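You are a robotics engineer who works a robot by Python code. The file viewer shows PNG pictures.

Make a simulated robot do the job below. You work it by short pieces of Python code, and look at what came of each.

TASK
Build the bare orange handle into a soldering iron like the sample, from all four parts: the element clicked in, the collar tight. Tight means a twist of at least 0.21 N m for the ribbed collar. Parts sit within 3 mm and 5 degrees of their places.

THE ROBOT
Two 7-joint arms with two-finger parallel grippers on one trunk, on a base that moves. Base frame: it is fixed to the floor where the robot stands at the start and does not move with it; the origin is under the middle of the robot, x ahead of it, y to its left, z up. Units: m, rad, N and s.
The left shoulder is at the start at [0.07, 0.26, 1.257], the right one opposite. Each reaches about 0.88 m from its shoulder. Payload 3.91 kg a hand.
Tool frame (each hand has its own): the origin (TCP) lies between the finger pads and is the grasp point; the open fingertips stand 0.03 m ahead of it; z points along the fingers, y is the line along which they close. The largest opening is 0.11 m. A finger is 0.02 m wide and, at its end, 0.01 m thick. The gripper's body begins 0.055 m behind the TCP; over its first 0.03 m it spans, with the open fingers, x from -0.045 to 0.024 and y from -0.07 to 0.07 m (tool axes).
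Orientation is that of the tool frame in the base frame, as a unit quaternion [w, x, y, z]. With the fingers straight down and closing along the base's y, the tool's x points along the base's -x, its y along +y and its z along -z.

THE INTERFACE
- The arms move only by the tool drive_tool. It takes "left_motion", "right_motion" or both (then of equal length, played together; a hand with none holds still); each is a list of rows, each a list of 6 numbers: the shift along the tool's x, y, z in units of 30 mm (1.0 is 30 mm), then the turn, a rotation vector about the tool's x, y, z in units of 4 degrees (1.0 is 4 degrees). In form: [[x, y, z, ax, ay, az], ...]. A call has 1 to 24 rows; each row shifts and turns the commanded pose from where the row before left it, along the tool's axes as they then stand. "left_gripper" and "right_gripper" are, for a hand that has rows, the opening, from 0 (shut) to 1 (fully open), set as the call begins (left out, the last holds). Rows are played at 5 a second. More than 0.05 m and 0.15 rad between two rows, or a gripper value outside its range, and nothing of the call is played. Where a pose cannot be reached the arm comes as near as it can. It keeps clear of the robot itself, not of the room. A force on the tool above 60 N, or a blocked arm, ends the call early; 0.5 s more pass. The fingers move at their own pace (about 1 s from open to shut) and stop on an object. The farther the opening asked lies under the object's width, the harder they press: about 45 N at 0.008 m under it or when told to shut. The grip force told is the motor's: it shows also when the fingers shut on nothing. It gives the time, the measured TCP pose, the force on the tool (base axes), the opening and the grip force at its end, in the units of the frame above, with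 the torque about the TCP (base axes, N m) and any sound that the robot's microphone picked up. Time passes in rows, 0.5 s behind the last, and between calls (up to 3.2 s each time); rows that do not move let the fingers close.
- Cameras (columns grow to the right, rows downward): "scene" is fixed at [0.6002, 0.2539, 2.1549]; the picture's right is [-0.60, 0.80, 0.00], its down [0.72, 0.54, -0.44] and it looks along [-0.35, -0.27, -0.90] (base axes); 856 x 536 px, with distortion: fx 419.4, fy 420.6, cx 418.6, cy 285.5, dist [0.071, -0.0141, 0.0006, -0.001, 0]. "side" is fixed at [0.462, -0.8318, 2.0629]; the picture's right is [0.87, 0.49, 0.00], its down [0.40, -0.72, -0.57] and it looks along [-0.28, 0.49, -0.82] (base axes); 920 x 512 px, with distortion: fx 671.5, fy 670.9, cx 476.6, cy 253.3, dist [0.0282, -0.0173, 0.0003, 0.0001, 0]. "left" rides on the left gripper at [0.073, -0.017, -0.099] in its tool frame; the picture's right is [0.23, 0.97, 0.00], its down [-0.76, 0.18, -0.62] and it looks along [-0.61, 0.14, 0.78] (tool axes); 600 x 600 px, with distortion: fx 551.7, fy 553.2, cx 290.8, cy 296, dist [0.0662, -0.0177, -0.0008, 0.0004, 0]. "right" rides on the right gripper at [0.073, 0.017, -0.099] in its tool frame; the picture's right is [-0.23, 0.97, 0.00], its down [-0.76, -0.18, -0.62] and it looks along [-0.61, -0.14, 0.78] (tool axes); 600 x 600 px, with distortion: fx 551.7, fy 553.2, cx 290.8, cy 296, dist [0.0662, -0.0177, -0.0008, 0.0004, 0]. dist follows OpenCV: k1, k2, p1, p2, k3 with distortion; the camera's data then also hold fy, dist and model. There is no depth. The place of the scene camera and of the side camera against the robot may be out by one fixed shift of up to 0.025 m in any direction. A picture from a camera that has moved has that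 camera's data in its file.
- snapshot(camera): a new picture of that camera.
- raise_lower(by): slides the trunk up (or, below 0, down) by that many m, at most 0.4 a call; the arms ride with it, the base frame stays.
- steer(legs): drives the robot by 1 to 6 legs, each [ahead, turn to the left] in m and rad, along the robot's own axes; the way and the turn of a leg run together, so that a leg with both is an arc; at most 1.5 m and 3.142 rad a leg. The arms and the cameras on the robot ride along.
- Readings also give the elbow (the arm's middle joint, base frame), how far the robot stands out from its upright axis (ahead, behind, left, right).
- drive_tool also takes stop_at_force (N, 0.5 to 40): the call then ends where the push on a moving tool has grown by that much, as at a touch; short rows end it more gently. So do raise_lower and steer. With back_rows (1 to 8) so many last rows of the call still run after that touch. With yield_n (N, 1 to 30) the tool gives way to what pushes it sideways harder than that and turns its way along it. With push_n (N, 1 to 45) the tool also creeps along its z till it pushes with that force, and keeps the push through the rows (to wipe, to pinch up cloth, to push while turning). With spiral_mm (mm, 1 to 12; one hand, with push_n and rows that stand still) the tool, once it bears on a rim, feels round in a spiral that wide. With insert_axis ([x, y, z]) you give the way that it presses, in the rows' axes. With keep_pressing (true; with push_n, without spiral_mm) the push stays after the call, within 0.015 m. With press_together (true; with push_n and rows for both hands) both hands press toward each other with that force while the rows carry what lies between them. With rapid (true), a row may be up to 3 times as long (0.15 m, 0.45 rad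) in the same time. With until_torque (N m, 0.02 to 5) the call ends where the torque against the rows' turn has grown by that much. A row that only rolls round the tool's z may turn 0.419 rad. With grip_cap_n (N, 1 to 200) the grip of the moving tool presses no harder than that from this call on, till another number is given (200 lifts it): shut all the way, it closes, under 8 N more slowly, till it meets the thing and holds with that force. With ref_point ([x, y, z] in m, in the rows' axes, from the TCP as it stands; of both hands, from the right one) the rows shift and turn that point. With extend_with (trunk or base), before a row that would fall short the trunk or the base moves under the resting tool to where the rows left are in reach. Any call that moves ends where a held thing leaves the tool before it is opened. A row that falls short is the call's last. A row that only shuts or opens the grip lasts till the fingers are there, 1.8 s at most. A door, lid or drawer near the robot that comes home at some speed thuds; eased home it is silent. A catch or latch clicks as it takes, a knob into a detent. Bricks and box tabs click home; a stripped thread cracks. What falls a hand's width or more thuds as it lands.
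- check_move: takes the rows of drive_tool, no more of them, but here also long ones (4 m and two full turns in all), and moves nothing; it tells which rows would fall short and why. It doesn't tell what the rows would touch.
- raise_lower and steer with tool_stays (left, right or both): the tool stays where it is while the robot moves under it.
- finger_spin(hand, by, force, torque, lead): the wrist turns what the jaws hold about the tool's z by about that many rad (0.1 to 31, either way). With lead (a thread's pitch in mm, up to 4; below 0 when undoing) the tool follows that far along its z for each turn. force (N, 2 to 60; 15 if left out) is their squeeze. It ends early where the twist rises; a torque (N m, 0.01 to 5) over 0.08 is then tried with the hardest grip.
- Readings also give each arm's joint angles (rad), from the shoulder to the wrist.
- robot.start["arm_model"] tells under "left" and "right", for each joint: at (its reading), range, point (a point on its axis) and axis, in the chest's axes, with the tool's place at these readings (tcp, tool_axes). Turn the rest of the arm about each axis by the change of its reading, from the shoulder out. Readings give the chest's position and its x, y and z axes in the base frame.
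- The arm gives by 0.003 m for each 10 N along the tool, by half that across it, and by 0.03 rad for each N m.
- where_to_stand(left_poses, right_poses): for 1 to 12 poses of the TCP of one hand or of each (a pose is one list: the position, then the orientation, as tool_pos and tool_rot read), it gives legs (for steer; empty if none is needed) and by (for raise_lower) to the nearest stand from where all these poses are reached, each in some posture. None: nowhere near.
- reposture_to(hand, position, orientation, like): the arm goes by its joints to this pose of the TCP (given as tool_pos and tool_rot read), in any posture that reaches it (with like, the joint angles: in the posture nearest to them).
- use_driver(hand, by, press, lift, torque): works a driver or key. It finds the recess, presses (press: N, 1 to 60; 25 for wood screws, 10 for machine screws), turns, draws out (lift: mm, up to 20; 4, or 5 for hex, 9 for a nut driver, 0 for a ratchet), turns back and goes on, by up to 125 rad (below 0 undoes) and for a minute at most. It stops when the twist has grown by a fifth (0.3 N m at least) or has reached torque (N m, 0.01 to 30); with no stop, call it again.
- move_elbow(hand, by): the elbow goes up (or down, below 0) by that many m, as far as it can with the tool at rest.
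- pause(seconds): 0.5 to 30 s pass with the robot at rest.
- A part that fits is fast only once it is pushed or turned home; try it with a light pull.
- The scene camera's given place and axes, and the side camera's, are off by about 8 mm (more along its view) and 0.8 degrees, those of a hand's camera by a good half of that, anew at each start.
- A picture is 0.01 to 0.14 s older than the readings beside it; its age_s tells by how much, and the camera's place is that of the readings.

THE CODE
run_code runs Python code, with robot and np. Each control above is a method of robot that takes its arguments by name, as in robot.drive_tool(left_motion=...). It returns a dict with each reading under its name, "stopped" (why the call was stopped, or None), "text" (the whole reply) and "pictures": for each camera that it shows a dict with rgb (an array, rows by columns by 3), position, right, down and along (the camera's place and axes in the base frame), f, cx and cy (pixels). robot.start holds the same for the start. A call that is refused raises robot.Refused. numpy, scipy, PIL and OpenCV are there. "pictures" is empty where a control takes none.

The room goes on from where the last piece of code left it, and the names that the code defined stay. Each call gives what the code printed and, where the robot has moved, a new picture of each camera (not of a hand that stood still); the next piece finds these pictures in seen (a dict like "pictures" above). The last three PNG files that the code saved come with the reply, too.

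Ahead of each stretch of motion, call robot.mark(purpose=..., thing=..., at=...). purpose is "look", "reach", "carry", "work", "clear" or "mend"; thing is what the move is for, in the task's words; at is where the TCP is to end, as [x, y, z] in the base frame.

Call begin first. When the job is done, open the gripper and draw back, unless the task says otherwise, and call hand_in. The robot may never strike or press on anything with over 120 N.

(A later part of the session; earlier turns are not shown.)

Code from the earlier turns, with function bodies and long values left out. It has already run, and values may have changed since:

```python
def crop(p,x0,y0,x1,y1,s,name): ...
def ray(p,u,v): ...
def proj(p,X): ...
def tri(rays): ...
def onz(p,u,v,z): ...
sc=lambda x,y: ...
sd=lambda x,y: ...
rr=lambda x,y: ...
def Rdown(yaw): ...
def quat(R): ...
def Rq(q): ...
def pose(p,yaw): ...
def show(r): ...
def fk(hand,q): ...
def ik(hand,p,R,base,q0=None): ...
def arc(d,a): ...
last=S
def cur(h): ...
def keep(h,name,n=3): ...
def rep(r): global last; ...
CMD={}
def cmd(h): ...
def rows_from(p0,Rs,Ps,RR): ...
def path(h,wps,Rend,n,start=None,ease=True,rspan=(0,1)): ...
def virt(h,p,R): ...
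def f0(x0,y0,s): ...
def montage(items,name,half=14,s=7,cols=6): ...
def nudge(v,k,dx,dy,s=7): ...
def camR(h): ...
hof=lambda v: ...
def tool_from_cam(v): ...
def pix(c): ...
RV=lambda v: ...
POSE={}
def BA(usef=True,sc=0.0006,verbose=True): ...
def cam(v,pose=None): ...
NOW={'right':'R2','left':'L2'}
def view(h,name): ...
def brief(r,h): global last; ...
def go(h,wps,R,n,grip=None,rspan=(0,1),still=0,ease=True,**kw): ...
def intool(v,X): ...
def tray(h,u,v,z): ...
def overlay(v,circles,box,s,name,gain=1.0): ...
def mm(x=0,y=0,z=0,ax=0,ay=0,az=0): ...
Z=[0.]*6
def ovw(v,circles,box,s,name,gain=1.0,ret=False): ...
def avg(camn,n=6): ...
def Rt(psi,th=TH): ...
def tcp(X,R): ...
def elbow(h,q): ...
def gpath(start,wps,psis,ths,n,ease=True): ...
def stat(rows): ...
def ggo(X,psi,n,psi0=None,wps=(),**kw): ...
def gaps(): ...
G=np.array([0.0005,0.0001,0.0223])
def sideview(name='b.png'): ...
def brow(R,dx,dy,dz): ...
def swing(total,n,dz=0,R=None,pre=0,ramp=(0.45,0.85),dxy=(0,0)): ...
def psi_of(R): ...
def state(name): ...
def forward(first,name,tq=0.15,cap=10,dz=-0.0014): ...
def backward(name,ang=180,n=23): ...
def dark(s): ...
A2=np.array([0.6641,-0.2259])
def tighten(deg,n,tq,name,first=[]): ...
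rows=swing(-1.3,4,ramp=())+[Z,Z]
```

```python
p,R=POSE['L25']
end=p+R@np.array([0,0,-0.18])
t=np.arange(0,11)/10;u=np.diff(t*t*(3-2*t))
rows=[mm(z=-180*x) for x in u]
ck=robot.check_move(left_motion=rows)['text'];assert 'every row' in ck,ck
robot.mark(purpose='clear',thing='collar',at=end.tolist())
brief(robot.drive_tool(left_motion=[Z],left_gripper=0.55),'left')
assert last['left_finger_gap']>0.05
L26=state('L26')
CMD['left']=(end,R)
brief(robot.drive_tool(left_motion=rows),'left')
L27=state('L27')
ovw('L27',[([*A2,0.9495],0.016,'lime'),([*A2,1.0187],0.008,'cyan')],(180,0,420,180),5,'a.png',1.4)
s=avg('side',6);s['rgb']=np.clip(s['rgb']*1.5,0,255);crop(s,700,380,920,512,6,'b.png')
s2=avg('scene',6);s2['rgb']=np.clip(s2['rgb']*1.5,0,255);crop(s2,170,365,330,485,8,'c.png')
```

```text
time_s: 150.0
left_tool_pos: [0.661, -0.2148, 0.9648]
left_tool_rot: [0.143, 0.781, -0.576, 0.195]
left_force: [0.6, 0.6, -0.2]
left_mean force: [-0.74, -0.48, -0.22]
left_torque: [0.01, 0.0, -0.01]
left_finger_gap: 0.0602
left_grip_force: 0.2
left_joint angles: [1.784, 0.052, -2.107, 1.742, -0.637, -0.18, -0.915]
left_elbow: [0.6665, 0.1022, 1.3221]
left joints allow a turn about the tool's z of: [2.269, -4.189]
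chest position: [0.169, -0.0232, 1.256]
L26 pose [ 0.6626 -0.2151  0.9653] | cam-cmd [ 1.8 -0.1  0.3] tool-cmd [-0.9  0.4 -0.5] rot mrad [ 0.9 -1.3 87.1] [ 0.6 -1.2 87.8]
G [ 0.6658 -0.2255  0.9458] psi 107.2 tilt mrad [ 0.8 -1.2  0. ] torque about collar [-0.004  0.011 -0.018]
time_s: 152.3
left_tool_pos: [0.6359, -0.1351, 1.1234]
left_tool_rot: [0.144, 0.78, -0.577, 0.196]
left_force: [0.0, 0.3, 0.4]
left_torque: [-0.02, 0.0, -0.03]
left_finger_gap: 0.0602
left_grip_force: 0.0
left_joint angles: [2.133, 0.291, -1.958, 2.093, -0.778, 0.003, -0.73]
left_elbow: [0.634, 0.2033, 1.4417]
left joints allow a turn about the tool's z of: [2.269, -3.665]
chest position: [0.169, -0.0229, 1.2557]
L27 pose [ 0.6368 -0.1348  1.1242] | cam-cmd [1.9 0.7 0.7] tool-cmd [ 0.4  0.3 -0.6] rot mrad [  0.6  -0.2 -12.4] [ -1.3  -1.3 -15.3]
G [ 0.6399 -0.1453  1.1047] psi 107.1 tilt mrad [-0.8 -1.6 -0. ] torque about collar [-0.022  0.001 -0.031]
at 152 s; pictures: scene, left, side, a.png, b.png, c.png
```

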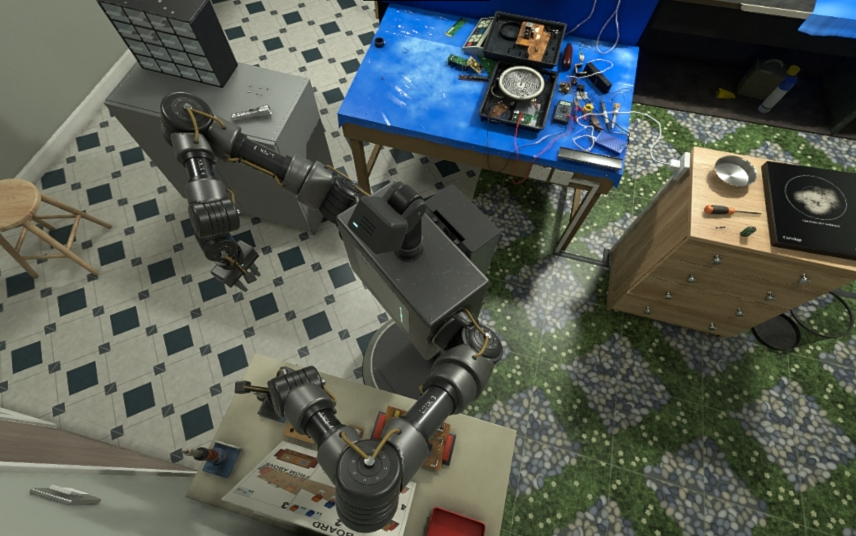

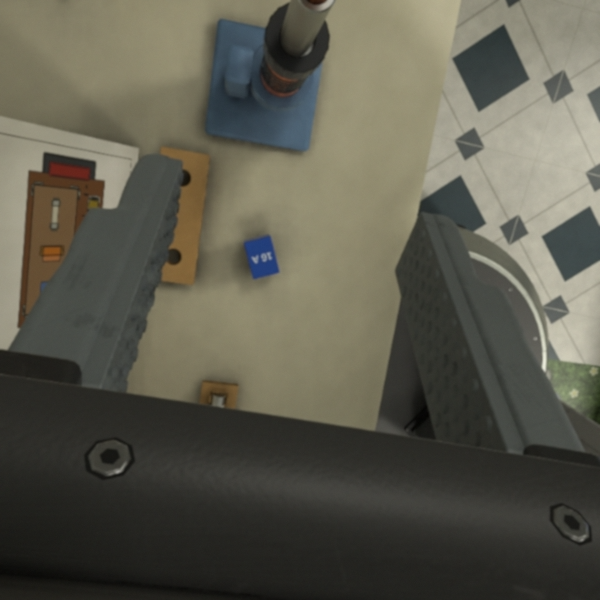

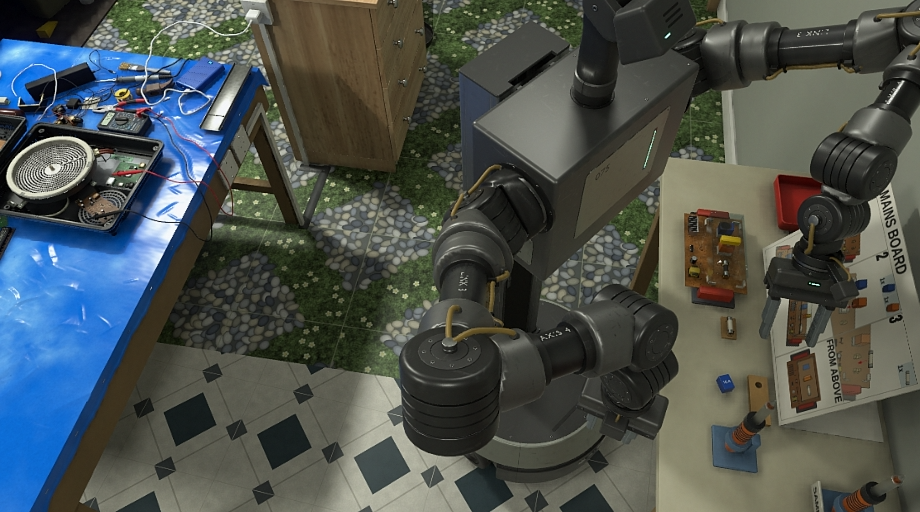

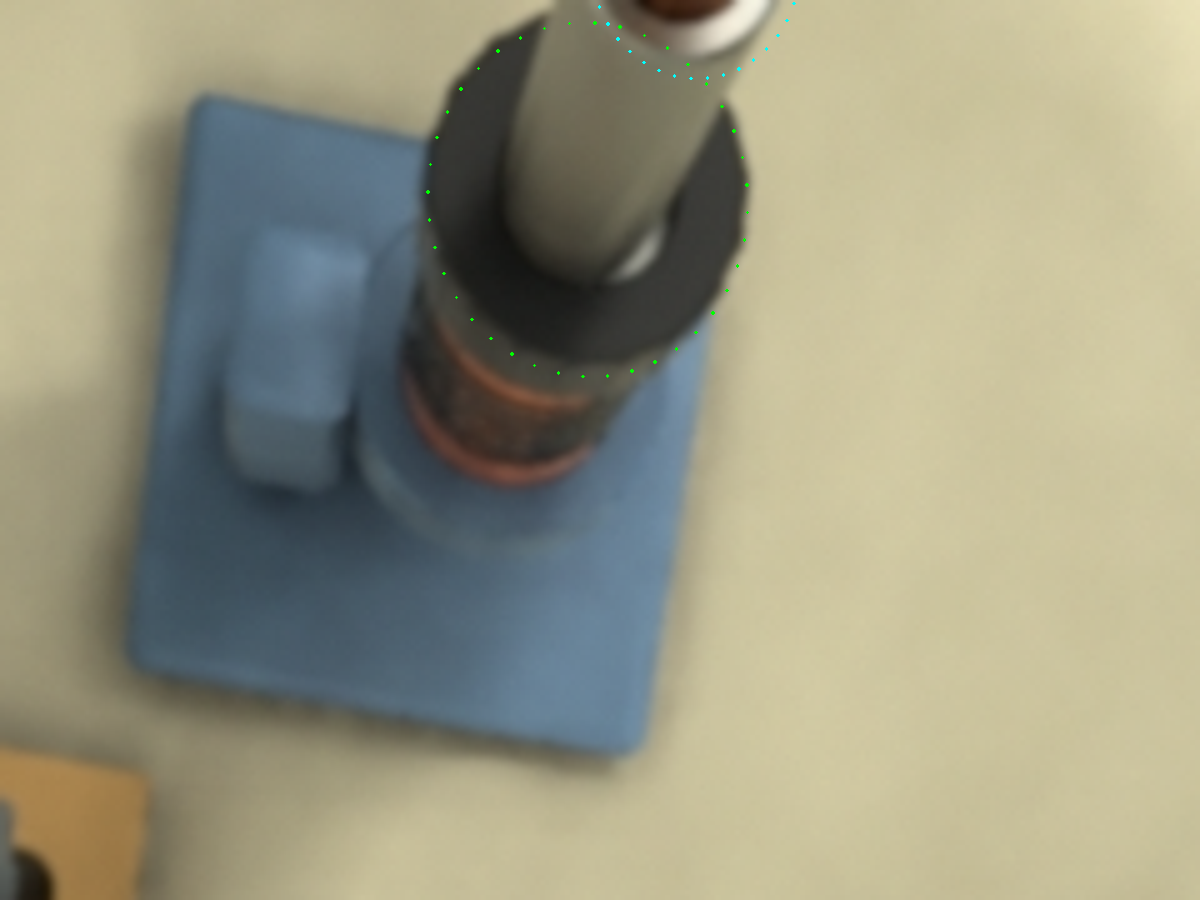

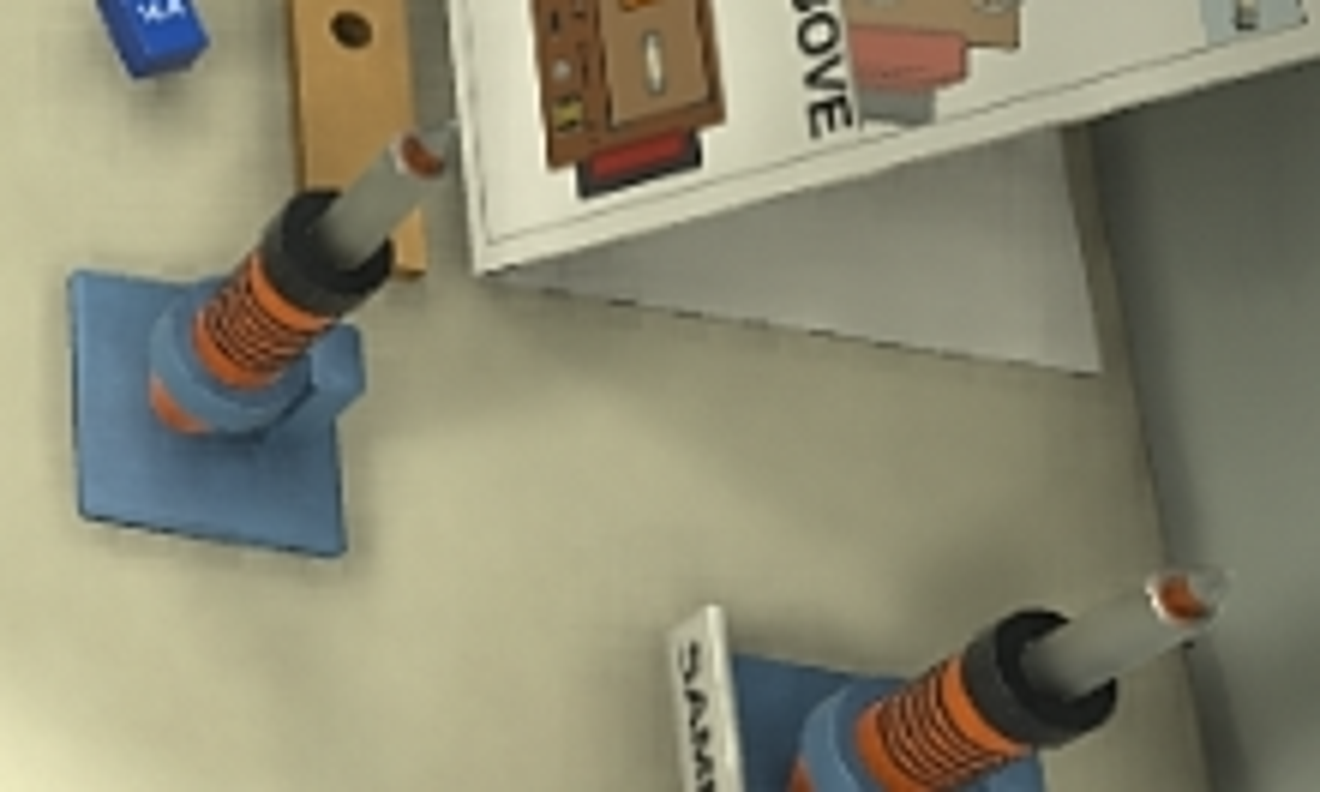

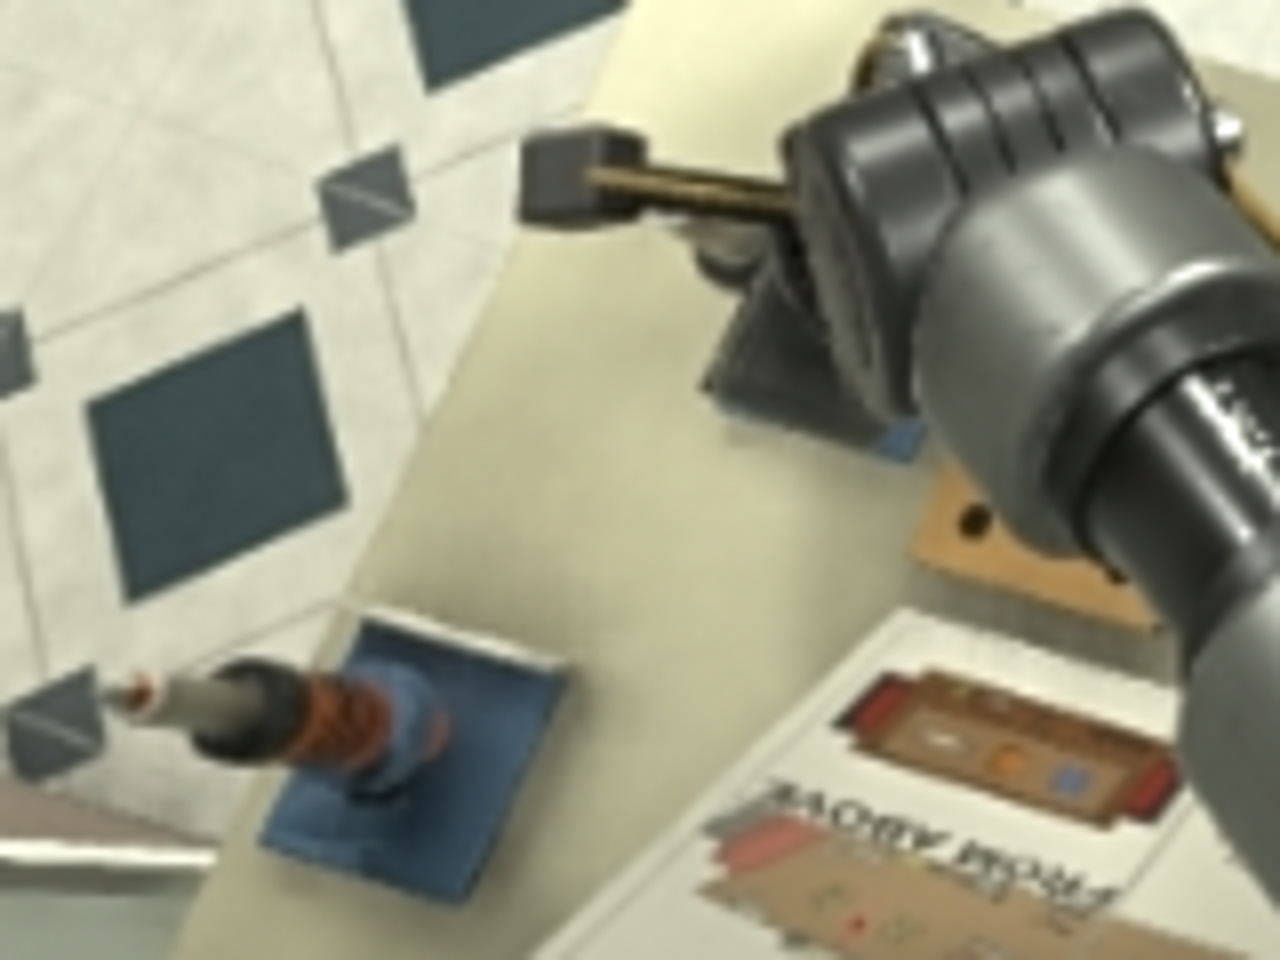

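Request:
hand_in()

```text
Handed in.
```

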